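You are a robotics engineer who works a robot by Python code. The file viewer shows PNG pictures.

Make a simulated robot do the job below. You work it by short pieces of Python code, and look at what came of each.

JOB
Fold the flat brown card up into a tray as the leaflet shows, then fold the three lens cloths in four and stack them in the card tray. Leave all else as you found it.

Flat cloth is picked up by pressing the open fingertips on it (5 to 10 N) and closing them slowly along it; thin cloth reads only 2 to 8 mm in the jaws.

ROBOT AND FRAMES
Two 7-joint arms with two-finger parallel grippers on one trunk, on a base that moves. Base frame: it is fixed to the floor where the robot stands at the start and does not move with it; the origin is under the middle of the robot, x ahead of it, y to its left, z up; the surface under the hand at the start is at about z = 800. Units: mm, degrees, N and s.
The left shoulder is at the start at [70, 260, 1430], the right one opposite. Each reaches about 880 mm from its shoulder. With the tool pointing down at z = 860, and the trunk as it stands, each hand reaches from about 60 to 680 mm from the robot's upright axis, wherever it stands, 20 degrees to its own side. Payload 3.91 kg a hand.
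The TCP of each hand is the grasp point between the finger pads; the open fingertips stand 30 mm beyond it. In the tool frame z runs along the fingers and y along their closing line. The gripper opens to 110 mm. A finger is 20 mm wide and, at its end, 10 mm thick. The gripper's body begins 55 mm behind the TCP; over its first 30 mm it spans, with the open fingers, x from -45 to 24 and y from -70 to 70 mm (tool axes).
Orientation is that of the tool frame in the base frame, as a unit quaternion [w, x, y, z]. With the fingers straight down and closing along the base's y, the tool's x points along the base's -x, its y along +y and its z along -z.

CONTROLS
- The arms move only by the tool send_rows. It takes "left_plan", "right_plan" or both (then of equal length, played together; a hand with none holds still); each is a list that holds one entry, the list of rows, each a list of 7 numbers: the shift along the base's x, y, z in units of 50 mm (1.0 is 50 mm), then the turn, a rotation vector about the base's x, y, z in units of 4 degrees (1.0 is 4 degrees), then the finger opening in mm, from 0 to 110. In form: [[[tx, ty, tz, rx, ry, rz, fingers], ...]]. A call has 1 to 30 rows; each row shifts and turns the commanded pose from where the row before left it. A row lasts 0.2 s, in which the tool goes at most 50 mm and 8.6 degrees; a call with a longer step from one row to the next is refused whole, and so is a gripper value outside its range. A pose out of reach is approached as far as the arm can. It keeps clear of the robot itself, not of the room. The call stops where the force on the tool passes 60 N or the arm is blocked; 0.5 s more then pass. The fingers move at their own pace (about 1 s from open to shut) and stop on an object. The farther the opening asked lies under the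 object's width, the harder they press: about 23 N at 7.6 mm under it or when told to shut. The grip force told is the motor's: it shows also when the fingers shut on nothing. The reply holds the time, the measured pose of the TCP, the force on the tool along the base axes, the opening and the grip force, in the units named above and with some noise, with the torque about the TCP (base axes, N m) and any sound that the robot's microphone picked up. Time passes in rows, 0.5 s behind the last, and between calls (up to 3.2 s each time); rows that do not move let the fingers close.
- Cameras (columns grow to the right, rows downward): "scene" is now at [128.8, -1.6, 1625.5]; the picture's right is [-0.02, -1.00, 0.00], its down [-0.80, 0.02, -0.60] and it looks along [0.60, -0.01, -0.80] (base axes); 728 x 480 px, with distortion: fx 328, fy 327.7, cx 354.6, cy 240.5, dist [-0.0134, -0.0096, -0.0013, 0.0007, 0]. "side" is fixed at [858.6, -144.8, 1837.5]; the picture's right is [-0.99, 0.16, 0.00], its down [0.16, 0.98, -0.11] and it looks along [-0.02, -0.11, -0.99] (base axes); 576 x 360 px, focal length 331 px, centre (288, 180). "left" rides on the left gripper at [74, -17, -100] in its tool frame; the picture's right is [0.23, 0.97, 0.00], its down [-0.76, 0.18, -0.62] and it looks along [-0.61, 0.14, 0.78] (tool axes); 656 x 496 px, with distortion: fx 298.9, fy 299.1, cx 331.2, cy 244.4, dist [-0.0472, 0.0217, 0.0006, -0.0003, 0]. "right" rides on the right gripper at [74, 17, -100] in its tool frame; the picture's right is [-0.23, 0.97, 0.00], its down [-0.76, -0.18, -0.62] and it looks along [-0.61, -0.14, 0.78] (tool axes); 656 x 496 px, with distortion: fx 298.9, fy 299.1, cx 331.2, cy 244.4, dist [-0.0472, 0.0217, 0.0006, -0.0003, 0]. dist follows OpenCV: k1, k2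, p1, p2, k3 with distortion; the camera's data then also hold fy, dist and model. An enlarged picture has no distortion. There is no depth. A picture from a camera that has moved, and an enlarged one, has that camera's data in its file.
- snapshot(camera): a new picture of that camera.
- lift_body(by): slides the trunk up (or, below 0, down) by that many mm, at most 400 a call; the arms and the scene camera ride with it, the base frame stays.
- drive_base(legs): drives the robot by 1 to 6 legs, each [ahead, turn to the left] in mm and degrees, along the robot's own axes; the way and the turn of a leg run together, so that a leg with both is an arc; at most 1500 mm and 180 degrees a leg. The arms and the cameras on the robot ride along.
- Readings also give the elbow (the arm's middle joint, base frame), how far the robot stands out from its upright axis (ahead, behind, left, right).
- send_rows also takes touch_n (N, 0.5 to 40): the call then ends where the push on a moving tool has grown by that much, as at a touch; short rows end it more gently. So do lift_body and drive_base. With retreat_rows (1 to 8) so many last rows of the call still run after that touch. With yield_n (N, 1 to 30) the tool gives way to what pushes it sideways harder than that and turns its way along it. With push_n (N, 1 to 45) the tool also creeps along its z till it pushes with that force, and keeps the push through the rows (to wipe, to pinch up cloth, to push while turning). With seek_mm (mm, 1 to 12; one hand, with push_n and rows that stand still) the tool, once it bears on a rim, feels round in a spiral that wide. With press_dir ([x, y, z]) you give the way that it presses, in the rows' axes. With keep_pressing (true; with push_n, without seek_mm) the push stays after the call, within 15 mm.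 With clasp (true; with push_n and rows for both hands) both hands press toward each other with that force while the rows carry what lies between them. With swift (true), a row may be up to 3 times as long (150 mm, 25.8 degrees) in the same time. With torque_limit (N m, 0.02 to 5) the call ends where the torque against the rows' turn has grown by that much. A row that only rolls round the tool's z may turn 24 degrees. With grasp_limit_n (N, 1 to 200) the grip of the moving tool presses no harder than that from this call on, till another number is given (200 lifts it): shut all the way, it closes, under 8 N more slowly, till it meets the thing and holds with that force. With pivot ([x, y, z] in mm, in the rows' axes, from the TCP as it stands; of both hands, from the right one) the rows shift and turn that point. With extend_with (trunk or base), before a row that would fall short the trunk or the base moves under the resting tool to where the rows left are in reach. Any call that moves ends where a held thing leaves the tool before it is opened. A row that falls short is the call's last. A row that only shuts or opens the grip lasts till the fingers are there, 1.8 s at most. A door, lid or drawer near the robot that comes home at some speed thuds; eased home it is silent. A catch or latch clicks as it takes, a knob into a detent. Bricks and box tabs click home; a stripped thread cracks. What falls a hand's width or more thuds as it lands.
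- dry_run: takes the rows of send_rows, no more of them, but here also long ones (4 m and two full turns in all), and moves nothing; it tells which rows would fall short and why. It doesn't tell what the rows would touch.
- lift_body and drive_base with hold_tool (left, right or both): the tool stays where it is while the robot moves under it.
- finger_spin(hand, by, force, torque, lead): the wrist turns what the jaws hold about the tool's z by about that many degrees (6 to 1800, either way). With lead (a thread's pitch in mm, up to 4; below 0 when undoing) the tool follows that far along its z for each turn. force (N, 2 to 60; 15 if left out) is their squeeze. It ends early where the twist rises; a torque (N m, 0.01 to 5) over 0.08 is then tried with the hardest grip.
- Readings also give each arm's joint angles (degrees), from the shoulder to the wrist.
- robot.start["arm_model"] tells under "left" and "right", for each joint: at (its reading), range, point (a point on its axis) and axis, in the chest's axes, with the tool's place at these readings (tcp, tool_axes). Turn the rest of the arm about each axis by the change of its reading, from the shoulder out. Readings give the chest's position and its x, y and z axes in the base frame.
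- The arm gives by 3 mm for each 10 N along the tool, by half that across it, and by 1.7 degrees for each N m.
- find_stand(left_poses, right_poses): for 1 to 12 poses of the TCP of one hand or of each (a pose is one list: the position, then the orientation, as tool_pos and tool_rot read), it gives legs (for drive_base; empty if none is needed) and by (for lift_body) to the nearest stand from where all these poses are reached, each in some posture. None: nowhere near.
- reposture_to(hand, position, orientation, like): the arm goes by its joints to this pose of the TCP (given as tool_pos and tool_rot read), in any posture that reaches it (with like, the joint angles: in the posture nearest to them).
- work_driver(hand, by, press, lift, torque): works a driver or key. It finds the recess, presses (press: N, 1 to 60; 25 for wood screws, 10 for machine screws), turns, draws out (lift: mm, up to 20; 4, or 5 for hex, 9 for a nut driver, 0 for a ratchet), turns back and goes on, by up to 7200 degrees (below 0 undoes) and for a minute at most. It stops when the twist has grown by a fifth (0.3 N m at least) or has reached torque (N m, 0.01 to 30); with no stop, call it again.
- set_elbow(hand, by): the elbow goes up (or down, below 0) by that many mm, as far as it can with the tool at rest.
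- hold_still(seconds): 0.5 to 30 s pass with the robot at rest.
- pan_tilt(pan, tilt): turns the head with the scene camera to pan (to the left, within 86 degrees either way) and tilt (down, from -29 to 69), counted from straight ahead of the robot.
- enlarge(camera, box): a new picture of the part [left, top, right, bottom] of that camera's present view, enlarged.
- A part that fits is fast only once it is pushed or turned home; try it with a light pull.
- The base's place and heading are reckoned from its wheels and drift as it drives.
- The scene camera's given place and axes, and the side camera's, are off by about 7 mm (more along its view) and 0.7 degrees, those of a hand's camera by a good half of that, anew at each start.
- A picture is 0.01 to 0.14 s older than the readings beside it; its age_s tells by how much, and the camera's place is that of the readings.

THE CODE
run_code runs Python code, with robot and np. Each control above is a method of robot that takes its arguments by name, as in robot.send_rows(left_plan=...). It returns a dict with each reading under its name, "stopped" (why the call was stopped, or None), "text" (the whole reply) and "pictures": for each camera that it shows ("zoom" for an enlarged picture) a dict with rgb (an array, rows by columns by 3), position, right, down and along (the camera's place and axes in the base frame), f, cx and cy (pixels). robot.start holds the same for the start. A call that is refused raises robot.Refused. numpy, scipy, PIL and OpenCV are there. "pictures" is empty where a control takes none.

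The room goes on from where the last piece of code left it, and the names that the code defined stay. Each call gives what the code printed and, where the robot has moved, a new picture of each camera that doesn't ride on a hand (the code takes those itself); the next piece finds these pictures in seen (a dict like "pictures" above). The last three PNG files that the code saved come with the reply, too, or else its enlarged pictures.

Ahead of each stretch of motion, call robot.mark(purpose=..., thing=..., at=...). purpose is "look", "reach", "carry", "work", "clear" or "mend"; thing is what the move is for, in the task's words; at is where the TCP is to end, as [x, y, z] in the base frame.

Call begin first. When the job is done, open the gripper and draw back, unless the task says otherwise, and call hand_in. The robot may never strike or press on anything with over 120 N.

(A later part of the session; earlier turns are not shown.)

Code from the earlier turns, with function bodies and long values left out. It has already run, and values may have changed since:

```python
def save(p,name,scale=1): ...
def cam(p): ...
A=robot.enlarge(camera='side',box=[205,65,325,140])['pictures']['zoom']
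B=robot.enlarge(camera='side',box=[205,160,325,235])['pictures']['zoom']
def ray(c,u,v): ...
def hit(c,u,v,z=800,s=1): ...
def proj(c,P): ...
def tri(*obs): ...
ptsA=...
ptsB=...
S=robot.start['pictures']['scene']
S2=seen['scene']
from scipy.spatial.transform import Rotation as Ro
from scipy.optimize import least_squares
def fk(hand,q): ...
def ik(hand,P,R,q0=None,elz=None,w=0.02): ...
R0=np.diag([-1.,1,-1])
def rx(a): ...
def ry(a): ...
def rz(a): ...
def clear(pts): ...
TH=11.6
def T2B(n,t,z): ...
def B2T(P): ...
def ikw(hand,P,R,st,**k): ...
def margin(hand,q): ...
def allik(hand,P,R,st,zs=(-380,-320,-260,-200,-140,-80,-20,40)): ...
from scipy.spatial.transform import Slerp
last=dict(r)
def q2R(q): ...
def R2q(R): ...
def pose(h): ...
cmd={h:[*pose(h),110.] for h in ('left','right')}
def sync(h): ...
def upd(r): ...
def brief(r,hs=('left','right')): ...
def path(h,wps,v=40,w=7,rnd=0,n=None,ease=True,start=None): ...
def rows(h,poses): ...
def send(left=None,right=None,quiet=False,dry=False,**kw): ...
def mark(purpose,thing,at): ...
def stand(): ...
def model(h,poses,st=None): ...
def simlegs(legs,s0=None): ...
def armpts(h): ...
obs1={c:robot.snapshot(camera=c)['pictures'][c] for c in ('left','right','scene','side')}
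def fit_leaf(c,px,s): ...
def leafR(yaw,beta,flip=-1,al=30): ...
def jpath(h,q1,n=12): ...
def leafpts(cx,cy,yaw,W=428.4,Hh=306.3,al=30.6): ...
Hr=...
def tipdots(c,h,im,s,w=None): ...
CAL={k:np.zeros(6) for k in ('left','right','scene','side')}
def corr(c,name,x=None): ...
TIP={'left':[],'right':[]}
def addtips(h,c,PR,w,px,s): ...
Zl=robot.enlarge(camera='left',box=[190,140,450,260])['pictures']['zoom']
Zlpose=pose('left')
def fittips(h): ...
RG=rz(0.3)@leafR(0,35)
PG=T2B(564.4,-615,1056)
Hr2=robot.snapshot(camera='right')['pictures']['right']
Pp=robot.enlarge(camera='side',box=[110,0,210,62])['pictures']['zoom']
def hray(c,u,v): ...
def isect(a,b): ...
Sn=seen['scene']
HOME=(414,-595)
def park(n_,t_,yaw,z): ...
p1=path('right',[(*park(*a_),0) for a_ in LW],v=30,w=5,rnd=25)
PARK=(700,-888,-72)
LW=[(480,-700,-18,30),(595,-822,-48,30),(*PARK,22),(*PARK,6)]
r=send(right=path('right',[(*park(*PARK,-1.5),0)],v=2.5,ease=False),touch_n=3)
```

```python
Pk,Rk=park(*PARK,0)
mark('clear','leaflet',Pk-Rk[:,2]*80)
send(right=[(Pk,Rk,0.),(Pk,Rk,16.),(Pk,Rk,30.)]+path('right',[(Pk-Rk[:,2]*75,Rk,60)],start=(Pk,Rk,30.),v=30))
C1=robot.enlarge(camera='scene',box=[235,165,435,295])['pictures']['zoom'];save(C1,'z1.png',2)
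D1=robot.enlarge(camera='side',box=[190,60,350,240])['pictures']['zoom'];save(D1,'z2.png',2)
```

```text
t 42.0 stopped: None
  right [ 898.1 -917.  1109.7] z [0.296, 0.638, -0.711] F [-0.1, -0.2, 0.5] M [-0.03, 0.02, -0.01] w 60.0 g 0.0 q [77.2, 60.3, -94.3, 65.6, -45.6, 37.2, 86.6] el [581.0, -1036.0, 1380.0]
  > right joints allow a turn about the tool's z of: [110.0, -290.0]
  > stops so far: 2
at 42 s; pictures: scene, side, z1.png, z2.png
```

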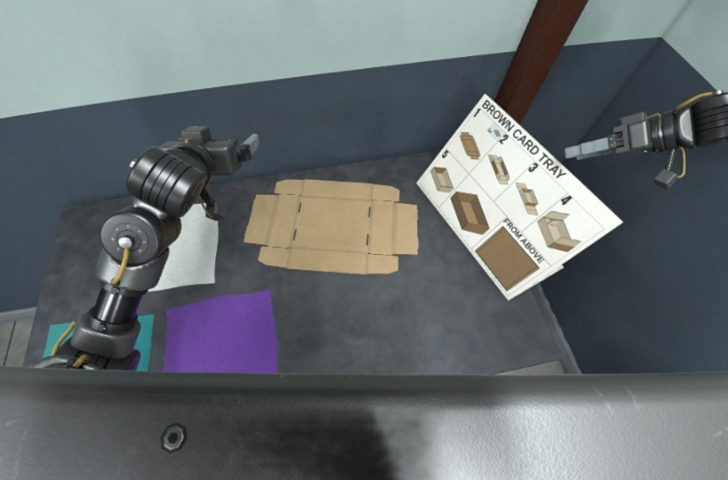

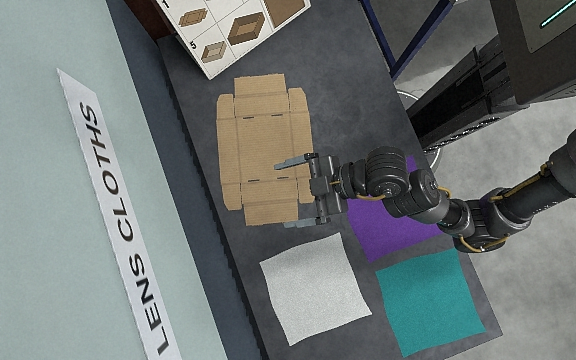

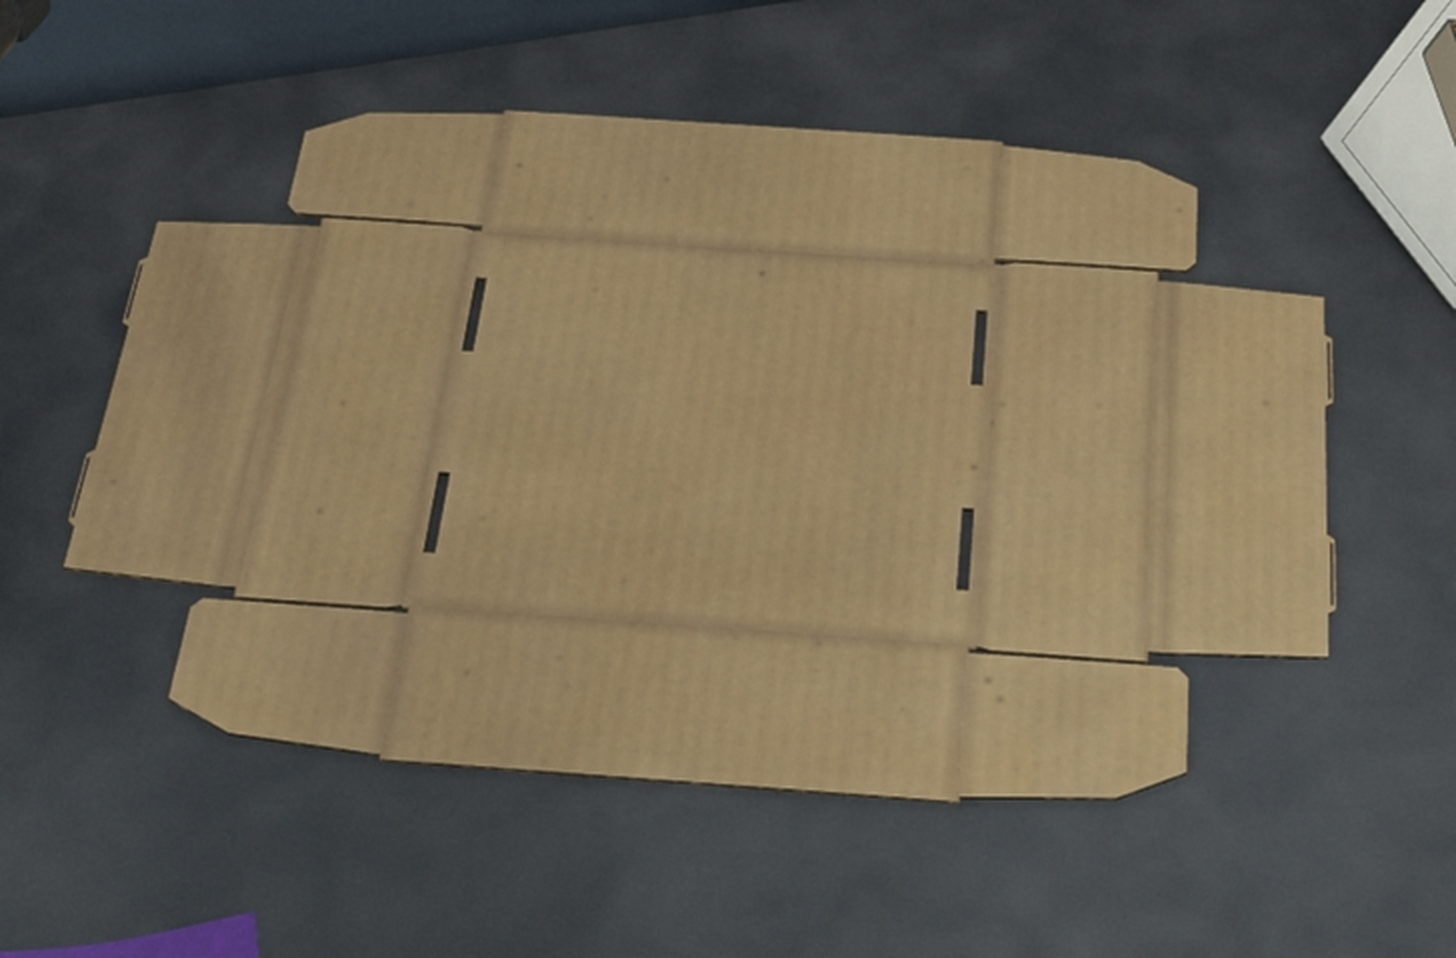

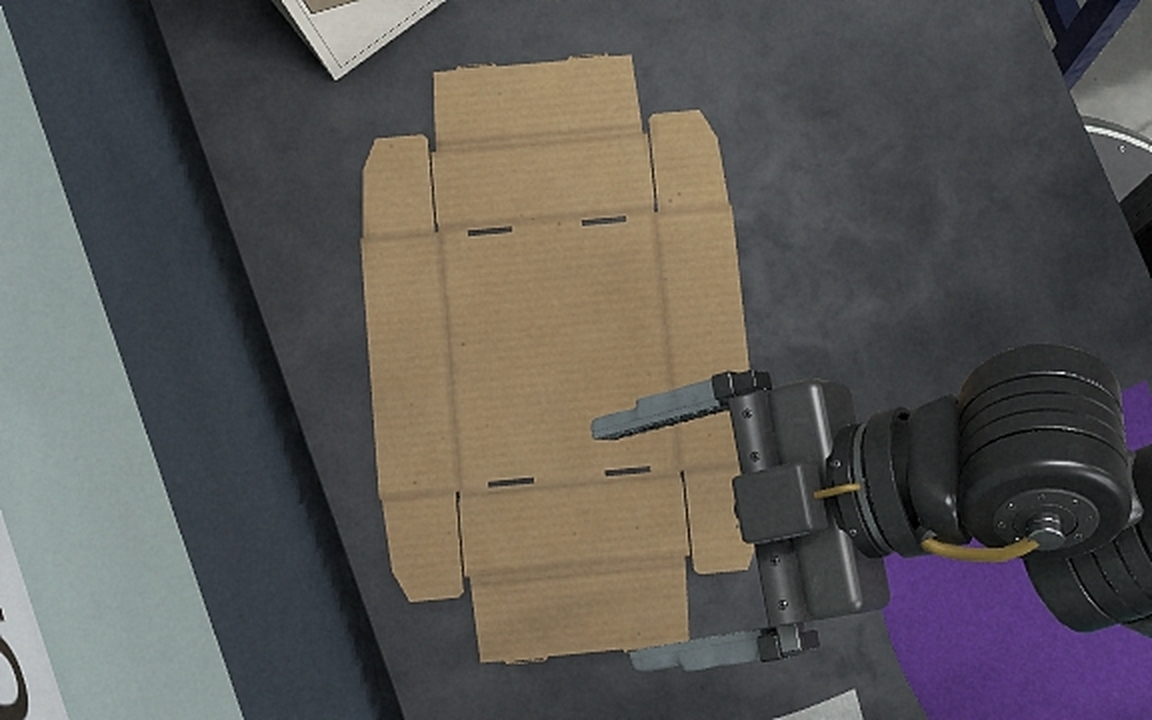

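```python
ZT=800.;CT=2.
OBS=[]  # (camname, camdata, scale, posekey, {(u,v):(px,py)})
OBS.append(('scene',cam(C1),2,'p0',{(81.1,239.5):(157,222),(-81.1,239.5):(65,567),(81.1,-239.5):(1324,297),(-81.1,-239.5):(1328,655),(150,105.8):(505,110),(150,-105.8):(1002,142),(-150,105.8):(380,758),(-150,-105.8):(960,801),(132.3,187.7):(305,131),(132.3,-187.7):(1197,187),(-132.3,187.7):(169,697),(-132.3,-187.7):(1186,771),(64.1,102):(481,278),(28.1,102):(468,350),(-28.1,102):(444,472),(-64.1,102):(429,552),(64.1,-102):(981,310),(28.1,-102):(977,384),(-28.1,-102):(967,508),(-64.1,-102):(962,589)}))
uvn=dict(inner_far=(81.1,239.5),inner_near=(-81.1,239.5),outer_far=(88.2,172.4),outer_near=(-88.2,172.4),wall_far=(150,105.8),wall_near=(-150,105.8),earF1=(132.3,187.7),earN1=(-132.3,187.7),s1a=(64.1,102),s1b=(28.1,102),s2a=(-28.1,102),s2b=(-64.1,102))
OBS.append(('side',cam(A),2,'p0',{(u,-v):ptsA[k] for k,(u,v) in uvn.items()}))
OBS.append(('side',cam(B),2,'p0',{(u,v):ptsB[k] for k,(u,v) in uvn.items()}))
OBS.append(('right',cam(Hr),1.6,'p0',{(-81.1,239.5):(301,383),(81.1,239.5):(171,462),(-150,105.8):(154,57),(-28.1,102):(36,98)}))
def cardP(p,u,v,z=0,sc=1): return np.array([p[0],p[1],ZT+CT])+rz(p[2])@[u*sc,v*sc,z]
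XT={'scene':[],'side':[]}   # extra fingertip sightings (camdata,P,uv)
def bundle(verbose=True):
    keys=sorted({o[3] for o in OBS});names=['left','right','scene','side']
    def unpack(x): return {n:x[6*i:6*i+6] for i,n in enumerate(names)},x[24],{k:x[25+3*i:28+3*i] for i,k in enumerate(keys)}
    def f(x,rep=False):
        cal,sc,ps=unpack(x);e=[]
        for n,c,s,k,px in OBS:
            P=np.array([cardP(ps[k],u,v,0,sc) for u,v in px]);d=proj(corr(c,n,cal[n]),P)-np.array(list(px.values()))/s
            mm=d*np.linalg.norm(P-c['position'],axis=1)[:,None]/c['f'];e.append(mm.ravel()/0.5)
            if rep: print(n,k,'rms mm',np.sqrt((mm**2).mean()).round(2),'max',np.abs(mm).max().round(2))
        for n,L in {**TIP,**XT}.items():
            for c,P,uv in L:
                mm=(proj(corr(c,n,cal[n]),P)[0]-uv)*np.linalg.norm(P-c['position'])/c['f'];e.append(mm/(0.3 if n in TIP else 1.0))
                if rep and n in XT: print(n,'tip',mm)
        for n in names: e.append(cal[n][:3]/(4.5 if n in TIP else (8 if n=='scene' else 14)));e.append(cal[n][3:]/(.45 if n in TIP else .8))
        e.append([(sc-1)/.01]);return np.concatenate(e)
    x0=np.r_[np.concatenate([CAL[n] for n in names]),1,np.concatenate([CP[k] for k in keys])]
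    s=least_squares(f,x0,loss='soft_l1');cal,sc,ps=unpack(s.x);CAL.update(cal);CP.update(ps)
    if verbose:
        f(s.x,True);print({k:np.round(v,2).tolist() for k,v in cal.items()},round(sc,4),{k:np.round(v,2).tolist() for k,v in ps.items()})
    return sc
CP={'p0':np.array([894.,-380,-3.6])}
XT['scene']+= [(cam(Z0),P0,uv0) for Z0,P0,uv0 in []]
bundle()
def Rhold(yaw,tilt=20): return rz(yaw)@rx(-tilt)@rz(-90)@R0
def tcp_for(tip,R,tx,ty): return tip-R@[tx,ty,30]
p0=CP['p0'];Rh=Rhold(p0[2]);Ph=tcp_for(cardP(p0,0,55),Rh,10,0)
p1=path('left',[(Ph+[-15,15,75],Rh,80),(Ph,Rh,80)],rnd=20,w=8)
for q,e,a,pts,P,R in model('left',p1)[::3]: print(P,q,round(e,1),pts[3])
d=send(left=p1,dry=True)
```

```text
scene p0 rms mm 0.29 max 0.7
side p0 rms mm 0.22 max 0.4
side p0 rms mm 0.18 max 0.41
right p0 rms mm 48.36 max 96.2
{'left': [4.49, -2.05, 3.04, -0.06, 0.07, -0.52], 'right': [27.39, 34.46, 17.67, 17.33, -8.7, -0.06], 'scene': [436.87, -91.58, 15.04, 0.45, -12.49, -23.4], 'side': [16.66, -261.49, -25.96, 0.47, -2.43, -26.69]} 1.0544 {'p0': [934.37, -604.3, 23.21]}
[ 846.4 -209.3 1151.8] [ 11.3  19.2 -13.7 125.7 -13.9 -74.3  34.8] 0.0 [ 453.6  -85.8 1082.8]
[ 859.5 -294.4 1088.9] [ 13.8   5.7  -8.  113.8 -40.8 -72.8  33.2] 0.0 [ 475.1 -169.1 1071. ]
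[ 873.4 -383.9 1022.6] [ 20.7   0.4 -14.4  94.7 -47.7 -70.6  26.8] 0.0 [ 518.  -206.9 1086.3]
[ 887.3 -473.3  956.4] [ 32.3  -5.7 -23.9  65.4 -45.9 -63.9  15.8] 0.0 [ 581.6 -250.3 1127.6]
[ 903.4 -544.   878.6] [ 48.3 -22.5 -10.   11.9 -10.6 -48.  -36.5] 7.2 [ 639.3 -348.8 1221.4]
left hand would fall short: row 13, 14, 15 (row 13: the arm would meet the robot's body; short by 19.0 mm and 1.0 degrees; the last pose is in reach with the trunk moved by -200.0 mm; with extend_with the robot looks for a place from which the rows are in reach)
at 42 s; pictures: scene, side
```

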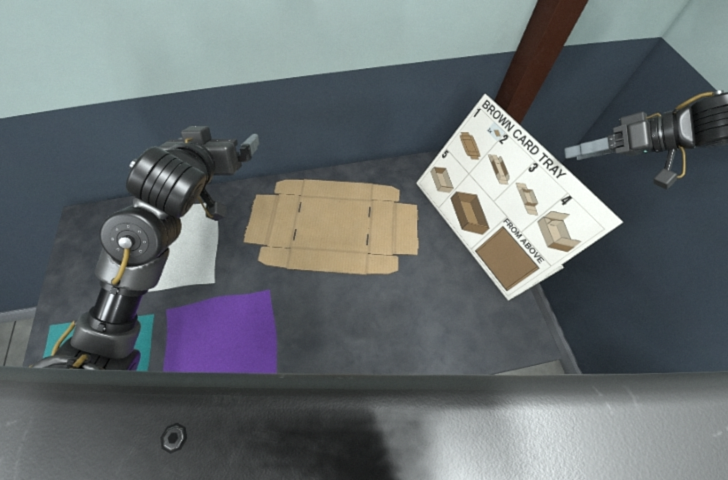

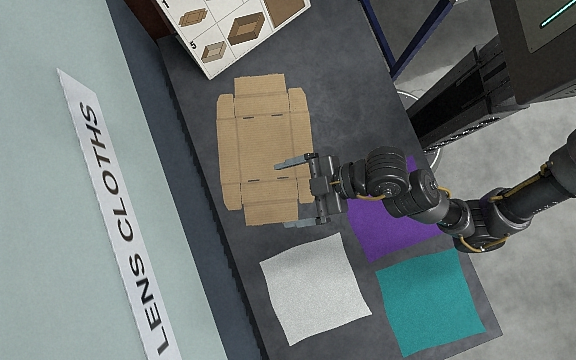

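```python
OBS[3]=('right',cam(Hr),1.6,'p0',{(-81.1,239.5):(301,383),(81.1,239.5):(171,462),(-150,-105.8):(154,57),(-64.1,-102):(36,98),(-64.1,102):(221,331),(-28.1,102):(185,349),(28.1,102):(122,386),(64.1,102):(81,406)})
for n in ('scene','side'): CAL[n]=np.zeros(6)
CAL['left']=fittips('left');CAL['right']=fittips('right');CP={'p0':np.array([894.,-380,-3.6])}
bundle()
p0=CP['p0'];Rh=Rhold(p0[2]);print(B2T(cardP(p0,0,0)))
for u_ in (0,-20):
    Ph=tcp_for(cardP(p0,u_,55),Rh,10,0)
    p1=path('left',[(Ph+[-15,15,75],Rh,80),(Ph,Rh,80)],rnd=20,w=8)
    for q,e,a,pts,P,R in model('left',p1)[-2:]: print(P,q,round(e,1),pts[3])
    d=send(left=p1,dry=True)
```

```text
left [4.58, -2.25, 3.02, -0.15, 0.05, -0.64] [ 0.1 -0.8  0.2  1.1  0.3 -0.7 -0.6  0.4]
right [4.33, -6.58, 2.7, -0.03, 0.22, 0.07] [-0.  -0.8  0.3  0.7 -0.4  0.1  0.2  0. ]
scene p0 rms mm 0.27 max 0.56
side p0 rms mm 0.19 max 0.33
side p0 rms mm 0.17 max 0.39
right p0 rms mm 10.04 max 34.53
{'left': [4.49, -2.05, 3.04, -0.06, 0.07, -0.52], 'right': [4.81, -5.36, 2.67, 0.47, 0.03, 0.27], 'scene': [-8.23, 7.09, 20.78, 0.38, -0.21, -0.39], 'side': [-9.07, -5.35, 12.83, 0.29, 0.38, -0.73]} 0.9894 {'p0': [895.76, -383.1, -2.91]}
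[ 800.4 -555.4  802. ]
[ 895.7 -324.4  848. ] [ 50.   -1.8  -1.5   7.8 -34.8 -53.2 -62.9] 0.1 [ 665.9 -211.  1210.4]
[ 898.6 -327.3  833.6] [ 47.9  -5.6  13.6   9.8 -11.7 -59.1 -89.1] 0.1 [ 656.8 -227.9 1199.1]
every row is in reach
[ 875.7 -323.4  848. ] [ 50.6   1.2 -25.1  10.5 -53.7 -38.1 -35.9] 0.0 [ 666.3 -203.7 1210.9]
[ 878.6 -326.3  833.6] [ 49.   -1.   -9.3   7.5 -40.8 -47.3 -54.6] 0.0 [ 661.7 -210.  1204.5]
every row is in reach
at 42 s; pictures: scene, side
```

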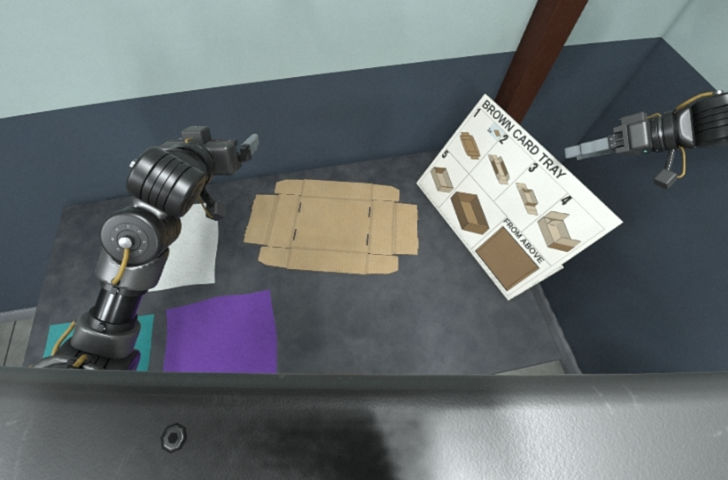

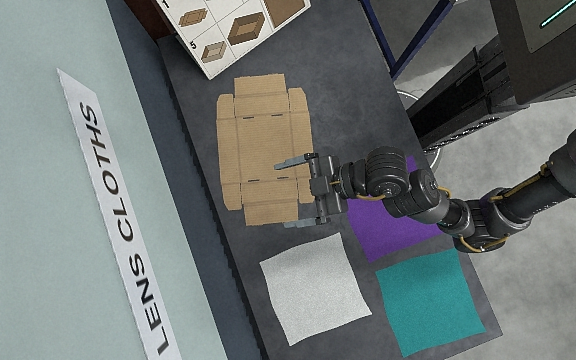

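```python
Hc=corr(Hr,'right');print([np.round(rz(-p0[2])@(hit(Hc,*v,802,1.6)-cardP(p0,0,0)),1)[:2] for v in OBS[3][4].values()])
Rh=Rhold(p0[2],22);Ph=tcp_for(cardP(p0,-10,62),Rh,10,0)
pl=path('left',[(Ph+[-8,12,50],Rh,70)],w=7.5)
YW=0.0   # card yaw at the work place
def Rw(yaw,tu,tv=8): return rz(yaw)@ry(tu)@rx(tv)@rz(90)@R0
print(cmd['right'][1],Rw(YW,5))
Pw=T2B(560,-800,960)
pr=path('right',[(T2B(640,-930,1120),Slerp([0,1],Ro.from_matrix([cmd['right'][1],Rw(YW,5)]))(0.4).as_matrix(),80),(Pw,Rw(YW,5),90)],rnd=30,w=7.5)
print(len(pl),len(pr))
for q,e,a,pts,P,R in model('right',pr)[::2]: print(B2T(P),q,round(e,1),B2T(pts[3]),B2T(pts[5]),B2T(P+R@[74,17,-100]))
d=send(left=pl,right=pr,dry=True)
```

```text
[array([-79.2, 235.9]), array([ 79.8, 237.2]), array([-148. , -104.8]), array([ -86.7, -104.9]), array([-61.2, 102.7]), array([-28.3, 100.8]), array([ 30.4, 103.4]), array([ 63.3, 101.1])]
[[-0.9 -0.4  0.3]
 [-0.2  0.8  0.6]
 [-0.5  0.5 -0.7]] [[-0.  -1.  -0.1]
 [-1.   0.   0.1]
 [-0.1  0.1 -1. ]]
15 12
[  690.6 -1065.4  1110.2] [ 77.7  61.2 -94.7  69.2 -46.1  35.4  85.6] 0.0 [  358.7 -1132.7  1382.8] [  615.5 -1172.9  1247.7] [  581.8 -1110.2  1153.9]
[ 666.  -999.5 1115. ] [ 80.7  62.2 -95.9  85.1 -49.6  25.5  83.5] 0.0 [  354.4 -1135.8  1393.9] [  612.2 -1103.5  1264.6] [  567.8 -1060.1  1164.5]
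[ 639.5 -932.  1113.2] [ 83.2  59.7 -97.5  98.3 -53.8  16.   82.4] 0.0 [  370.9 -1129.3  1400.1] [  607.2 -1025.8  1275.2] [  556.2 -1006.   1170.9]
[ 614.  -887.7 1067.9] [  81.    54.  -101.3  103.4  -54.8    7.2   76.8] 0.0 [  402.  -1111.8  1385.3] [ 600.2 -965.5 1240.7] [ 547.9 -970.5 1135.3]
[ 588.6 -846.4 1017.1] [  77.8   46.2 -105.7  105.8  -55.8   -2.4   71.8] 0.0 [  440.  -1082.5  1361.9] [ 589.2 -903.3 1198.4] [ 541.1 -932.7 1095.1]
[ 565.1 -808.3  970.2] [  74.4   37.2 -109.9  105.8  -57.4  -11.4   68.5] 0.0 [  477.2 -1041.4  1333.7] [ 574.5 -842.6 1156.8] [ 534.9 -892.8 1057.9]
every row is in reach
at 42 s; pictures: scene, side
```

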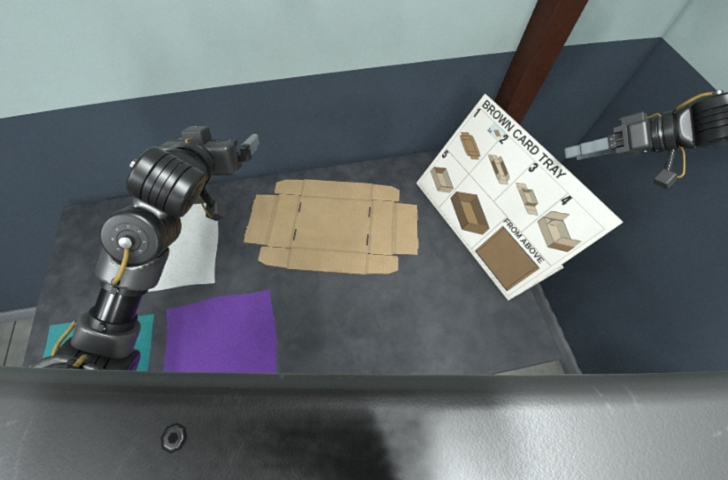

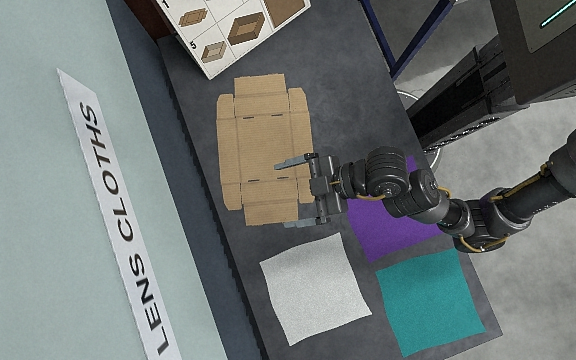

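```python
px=OBS[3][4];px[(-88.2,-106)]=px.pop((-64.1,-102));bundle();p0=CP['p0']
def handpts(P,R,w,h):
    sg=1 if h=='right' else -1
    L=[(x,s*(w/2+y),z) for x in (-10,10) for s in (-1,1) for y,z in ((0,30),(10,30),(15,0),(15,-30),(0,0))]+[(x,y,z) for x in (-45,24) for y in (-70,0,70) for z in (-55,-85,-110)]+[(74+x,17*sg+y,-100+z) for x in (-18,18) for y in (-18,18) for z in (-18,18)]
    return P+np.array(L)@R.T
def leafcloud(n_,t_,yaw):
    b=T2B(n_,t_,800);Rz=rz(TH+yaw);return np.array([b+Rz@[156*k,y,264*k] for k in np.linspace(0,1,25) for y in np.linspace(-214,214,40)])
LF=leafcloud(*PARK)
def lclear(h,poses): return [round(float(np.linalg.norm(handpts(P,R,g,h)[:,None]-LF[None],axis=2).min())) for P,R,g in poses]
sl=Slerp([0,1],Ro.from_matrix([cmd['right'][1],Rw(YW,5)]))
pr=path('right',[(T2B(690,-1060,1150),sl(0.12).as_matrix(),60),(T2B(635,-910,1135),sl(0.5).as_matrix(),75),(Pw,Rw(YW,5),90)],rnd=25,w=7.5,n=15)
print(lclear('right',pr))
Rh=Rhold(p0[2],22);Ph=tcp_for(cardP(p0,-10,62),Rh,10,0)
pl=path('left',[(Ph+[-8,12,50],Rh,70)],w=7.5)
d=send(left=pl,right=pr,dry=True)
if 'every row' in d['text'] and min(lclear('right',pr))>18:
    mark('reach','flat brown card',Ph)
    send(left=pl,right=pr)
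    HL=robot.snapshot(camera='left')['pictures']['left'];HR=robot.snapshot(camera='right')['pictures']['right'];save(HL,'z1.png',2);save(HR,'z2.png',2)
```

```text
scene p0 rms mm 0.27 max 0.55
side p0 rms mm 0.19 max 0.34
side p0 rms mm 0.17 max 0.38
right p0 rms mm 1.1 max 2.72
{'left': [4.49, -2.05, 3.04, -0.06, 0.07, -0.52], 'right': [4.94, -5.93, 2.7, 0.23, 0.0, 0.11], 'scene': [-9.34, 5.37, 15.56, 0.39, -0.22, -0.41], 'side': [-10.47, -2.58, 5.39, 0.28, 0.38, -0.75]} 0.9962 {'p0': [898.14, -381.26, -2.89]}
[35, 40, 39, 44, 63, 87, 105, 111, 115, 122, 130, 136, 140, 144, 146]
every row is in reach
t 45.5 stopped: None
  left [ 884.3 -305.9  883.7] z [-0.016, -0.376, -0.927] F [0.1, 0.4, -0.1] M [-0.04, 0.0, 0.0] w 71.1 g 0.1 q [52.2, 6.2, -34.1, 19.0, -65.5, -31.4, -21.1] el [670.0, -177.0, 1218.0]
  right [ 708.6 -670.1  960.4] z [-0.088, 0.137, -0.987] F [-0.1, -0.3, 0.1] M [0.04, -0.01, -0.01] w 88.7 g 0.0 q [74.5, 34.1, -112.2, 105.3, -57.3, -12.7, 68.9] el [684.0, -909.0, 1330.0]
  > left joints allow a turn about the tool's z of: [230.0, -360.0]
  > right joints allow a turn about the tool's z of: [110.0, -250.0]
  > stops so far: 2
at 46 s; pictures: scene, side, z1.png, z2.png
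```

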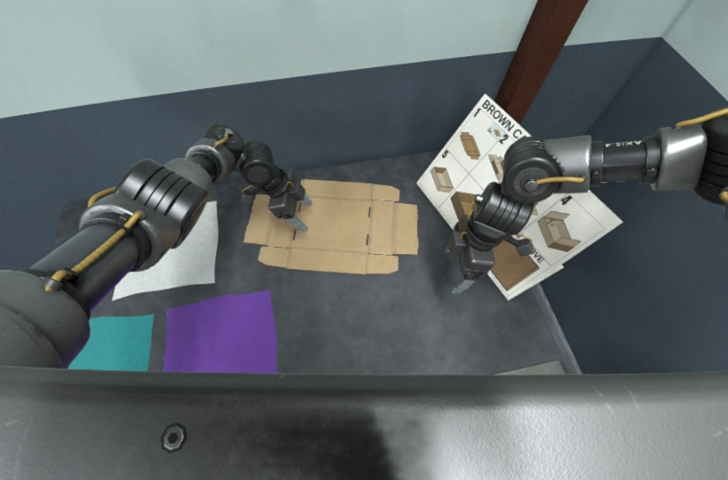

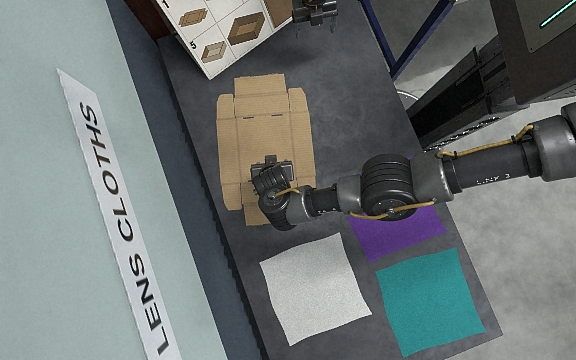

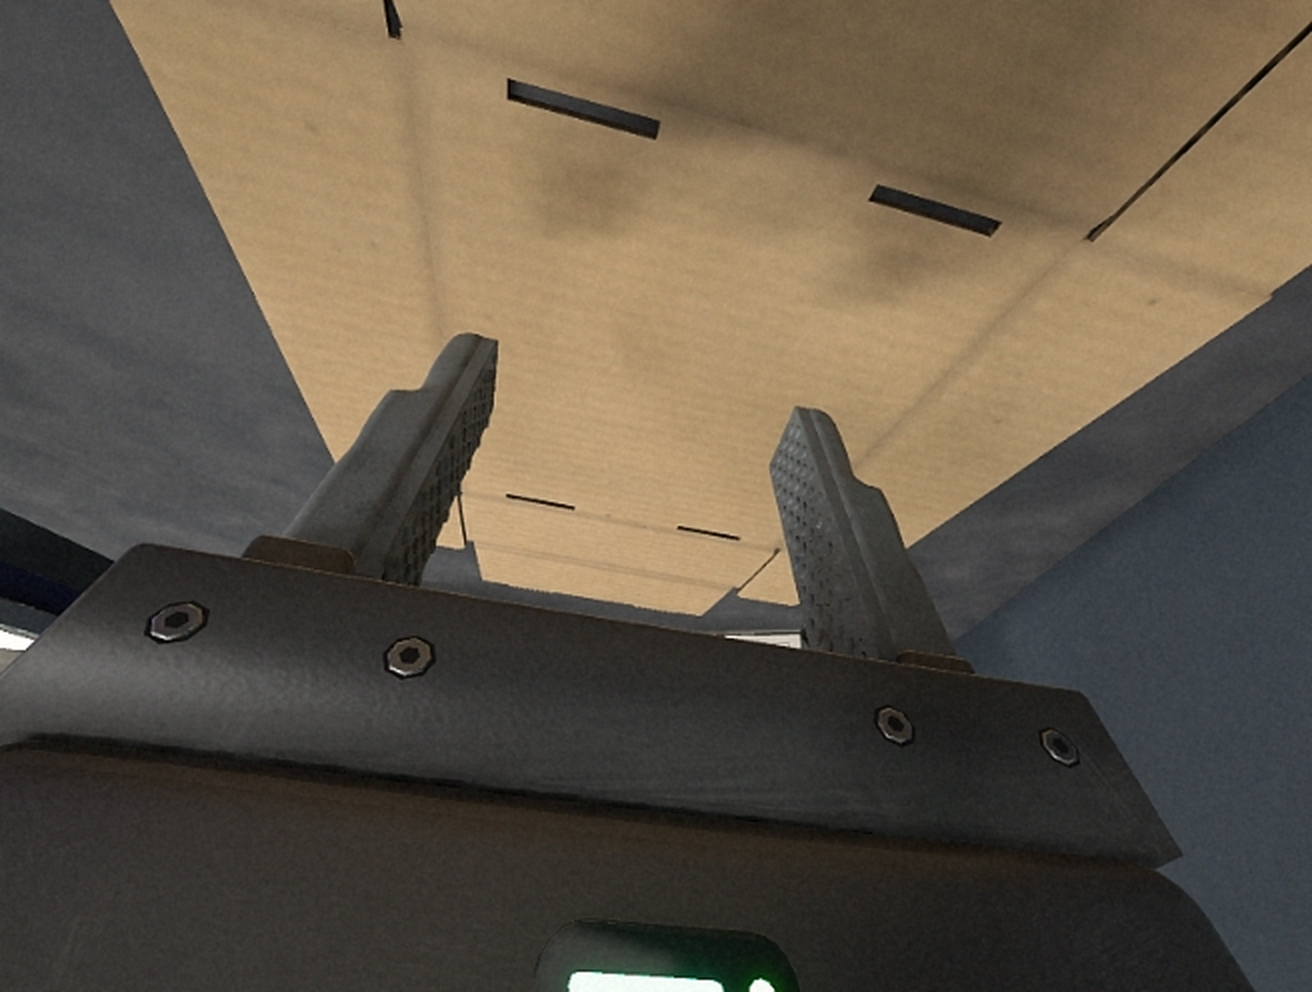

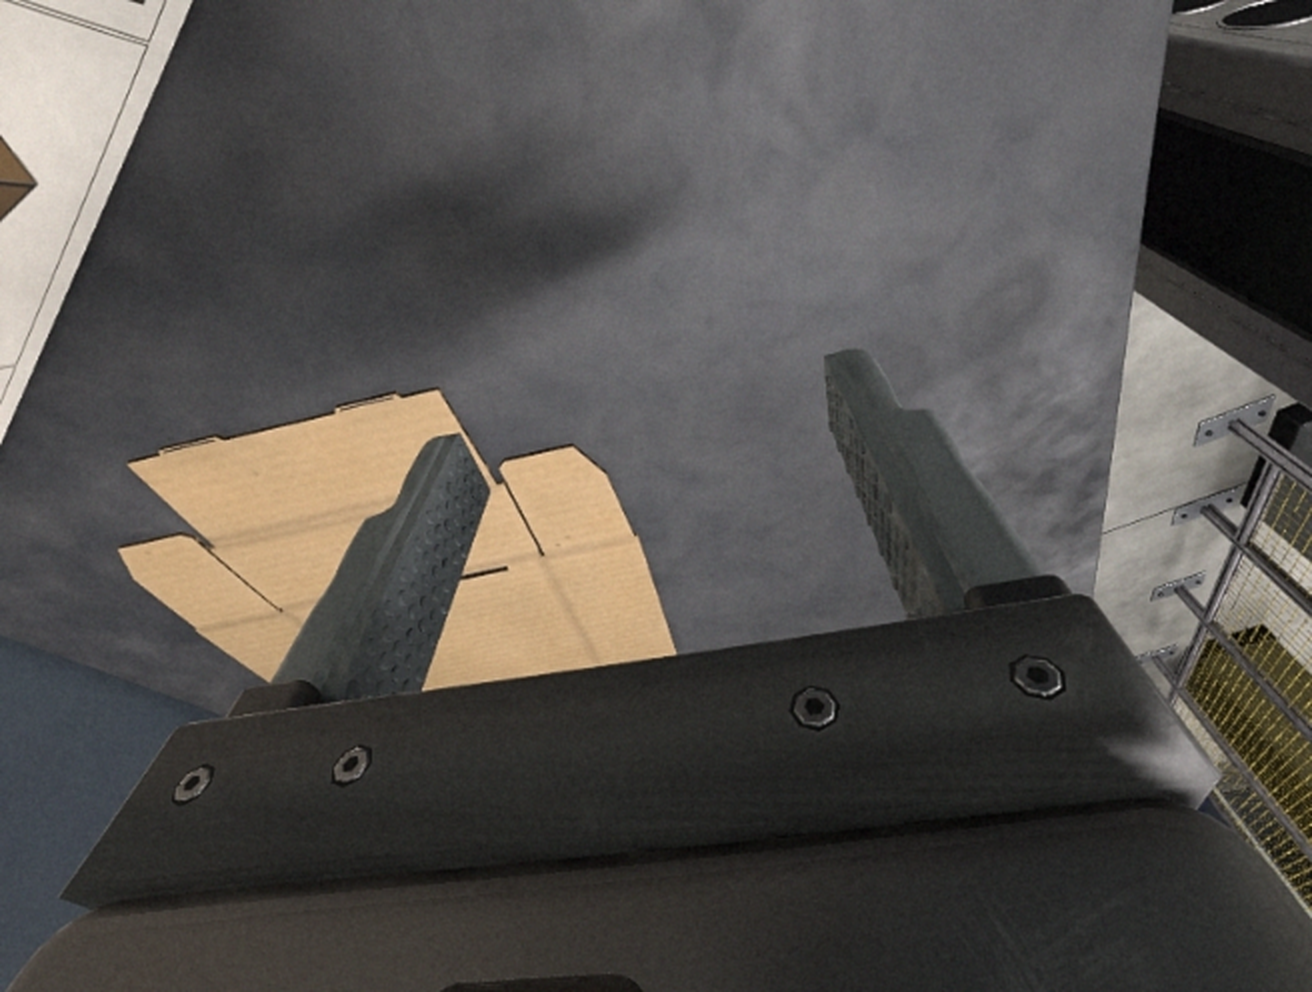

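```python
OBS.append(('left',cam(HL),2,'p0',{(-64.1,102):(507,90),(-28.1,102):(659,129),(28.1,102):(873,193),(64.1,102):(996,230),(-64.1,-102):(507,496),(-28.1,-102):(574,508),(28.1,-102):(678,528),(64.1,-102):(739,538),(150,105.8):(1273,296),(-81.1,-239.5):(482,580),(81.1,-239.5):(702,616)}))
OBS.append(('right',cam(HR),2,'p0',{(81.1,-239.5):(127,463),(-81.1,-239.5):(439,391),(132.3,-187.7):(118,549),(-132.3,-187.7):(572,447),(-150,-105.8):(638,537),(150,-105.8):(196,631),(-64.1,-102):(507,568)}))
addtips('left',HL,pose('left'),last['left_gripper_width'],{(-1,10):(498,340),(1,10):(796,406),(1,-10):(769,466)},2)
addtips('right',HR,pose('right'),last['right_gripper_width'],{(-1,10):(460,433),(-1,-10):(490,489),(1,10):(824,355)},2)
bundle();p0=CP['p0']
Rh=Rhold(p0[2],22);Ph=tcp_for(cardP(p0,-8,62),Rh,10,0);print(Ph)
send(left=path('left',[(Ph+[0,0,6],Rh,70)],v=20))
r=send(left=path('left',[(Ph+[0,0,-6],Rh,70)],v=2,ease=False),touch_n=4)
P,R=pose('left');print('tip z',[(P+R@[10,s*40,30])[2] for s in (-1,1)])
```

```text
scene p0 rms mm 0.27 max 0.55
side p0 rms mm 0.19 max 0.34
side p0 rms mm 0.17 max 0.39
right p0 rms mm 1.12 max 2.99
left p0 rms mm 0.4 max 0.98
right p0 rms mm 0.36 max 0.62
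{'left': [3.41, -1.9, 3.01, 0.01, 0.44, -0.33], 'right': [4.92, -5.64, 1.67, 0.29, -0.11, 0.12], 'scene': [-8.2, 4.86, 17.82, 0.39, -0.19, -0.35], 'side': [-11.71, -4.39, 7.89, 0.29, 0.38, -0.68]} 0.9941 {'p0': [898.73, -383.12, -2.95]}
[ 894.  -318.8  833.6]
t 47.0 stopped: None
  left [ 894.8 -319.8  839.7] z [-0.019, -0.373, -0.928] F [-0.1, 0.1, 0.0] M [-0.02, -0.02, 0.01] w 71.1 g 0.0 q [48.6, -2.0, 8.2, 8.2, -26.8, -56.6, -75.5] el [660.0, -210.0, 1202.0]
  > left joints allow a turn about the tool's z of: [90.0, -250.0]
  > stops so far: 2
t 48.6 stopped: stopped in row 5 (left hand): the force on the tool changed by as much as was asked; the commanded pose now lies on the row's line, as far along as the tool got
  left [ 895.6 -319.7  834.6] z [-0.019, -0.373, -0.928] F [0.5, 0.9, 2.4] M [-0.04, 0.0, 0.0] w 71.1 g 0.0 q [47.1, -3.7, 14.1, 10.8, -17.7, -59.7, -85.7] el [654.0, -218.0, 1195.0]
  > left joints allow a turn about the tool's z of: [90.0, -300.0]
  > stops so far: 2
  > stopped in row 5 (left hand): the force on the tool changed by as much as was asked; the commanded pose now lies on the row's line, as far along as the tool got
tip z [np.float64(803.0375353080865), np.float64(803.0349756280465)]
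at 49 s; pictures: scene, side
```

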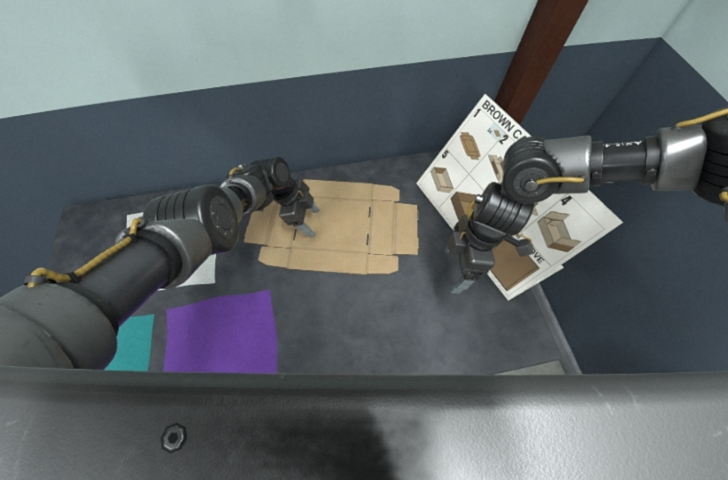

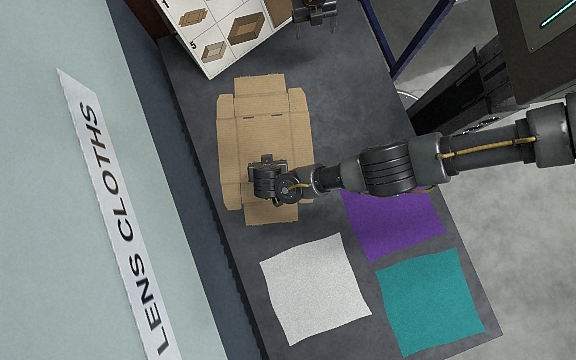

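```python
CT=3.0
Sc=corr(seen['scene'],'scene')
pur=[hit(Sc,270,291),hit(Sc,277,373),hit(Sc,230,295)];lfe=[hit(Sc,417,182,802),hit(Sc,508,300,802)]
print([B2T(p) for p in pur],[B2T(p) for p in lfe])
half=[(0,243),(64,243),(81,239.5),(88,172),(94,188),(132,188),(144,163),(150,106),(150,0)]
outl=np.array([(su*u,sv*v,0) for su in (1,-1) for sv in (1,-1) for (u0,v0),(u1,v1) in zip(half,half[1:]) for u,v in zip(np.linspace(u0,u1,6),np.linspace(v0,v1,6))])
def seg(a,b,n=60): return np.array([a+(b-a)*s for s in np.linspace(0,1,n)])[:,:2]
OB1=np.r_[seg(pur[0],pur[1]),seg(pur[0],pur[2])];OB2=seg(*lfe)
def cclear(p):
    Q=(outl@rz(p[2]).T)[:,:2]+p[:2];return [round(float(np.linalg.norm(Q[:,None]-O[None],axis=2).min())) for O in (OB1,OB2)]
def TP(n_,t_,yaw): return np.array([*T2B(n_,t_,0)[:2],yaw])
print(B2T(cardP(p0,0,0)))
for n_ in (780,750,720,690,660,630,600,570,545):
    best=max(((min(cclear(TP(n_,t_,yw))),t_,yw) for t_ in range(-680,-540,4) for yw in (-3,0)));print(n_,best)
```

```text
[array([ 631.2, -368.7,  800. ]), array([ 430.9, -373.3,  800. ]), array([ 638. , -267.6,  800. ])] [array([ 904. , -830.1,  802. ]), array([ 501.4, -957.4,  802. ])]
[ 803.3 -556.   803. ]
780 (46, -560, -3)
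750 (32, -588, -3)
720 (23, -604, 0)
690 (27, -612, -3)
660 (15, -632, -3)
630 (18, -640, -3)
600 (22, -644, -3)
570 (26, -648, 0)
545 (29, -652, 0)
at 49 s; pictures: none, as the robot has not moved
```

```python
def attach(h,pa,pb,PR=None):
    P,R=PR or cmd[h][:2];Rz=rz(pb[2]-pa[2]);return np.array([pb[0],pb[1],0])+Rz@(P-[pa[0],pa[1],0]),Rz@R
DW=[TP(750,-588,-3),TP(700,-613,-3),TP(660,-632,-3),TP(600,-644,-2),TP(542,-650,0)]
pl=path('left',[(*attach('left',p0,p),70) for p in DW],v=18,rnd=12);print(len(pl))
d=send(left=pl,dry=True)
if 'every row' in d['text']:
    mark('carry','flat brown card (drawn to the free place at the front)',pl[-1][0])
    r=send(left=[tuple(cmd['left'])]*2+pl,push_n=7,press_dir=[0,0,-1])
    C2=robot.enlarge(camera='scene',box=[280,235,510,385])['pictures']['zoom'];save(C2,'z1.png',2)
    HR=robot.snapshot(camera='right')['pictures']['right'];save(HR,'z2.png',2)
```

```text
18
every row is in reach
t 51.7 stopped: stopped in row 14 (left hand): the arm was blocked (hand on something outside); the commanded pose is now the measured one
  left [ 777.7 -417.6  834.6] z [-0.021, -0.374, -0.927] F [-0.6, -0.3, 1.4] M [-0.04, -0.06, 0.0] w 70.9 g 0.0 q [19.8, -9.5, 0.3, 58.1, -49.2, -72.8, -43.4] el [513.0, -266.0, 1090.0]
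  > left joints allow a turn about the tool's z of: [240.0, 0.0]
  > stops so far: 3
  > stopped in row 14 (left hand): the arm was blocked (hand on something outside); the commanded pose is now the measured one
at 52 s; pictures: scene, side, z1.png, z2.png
```

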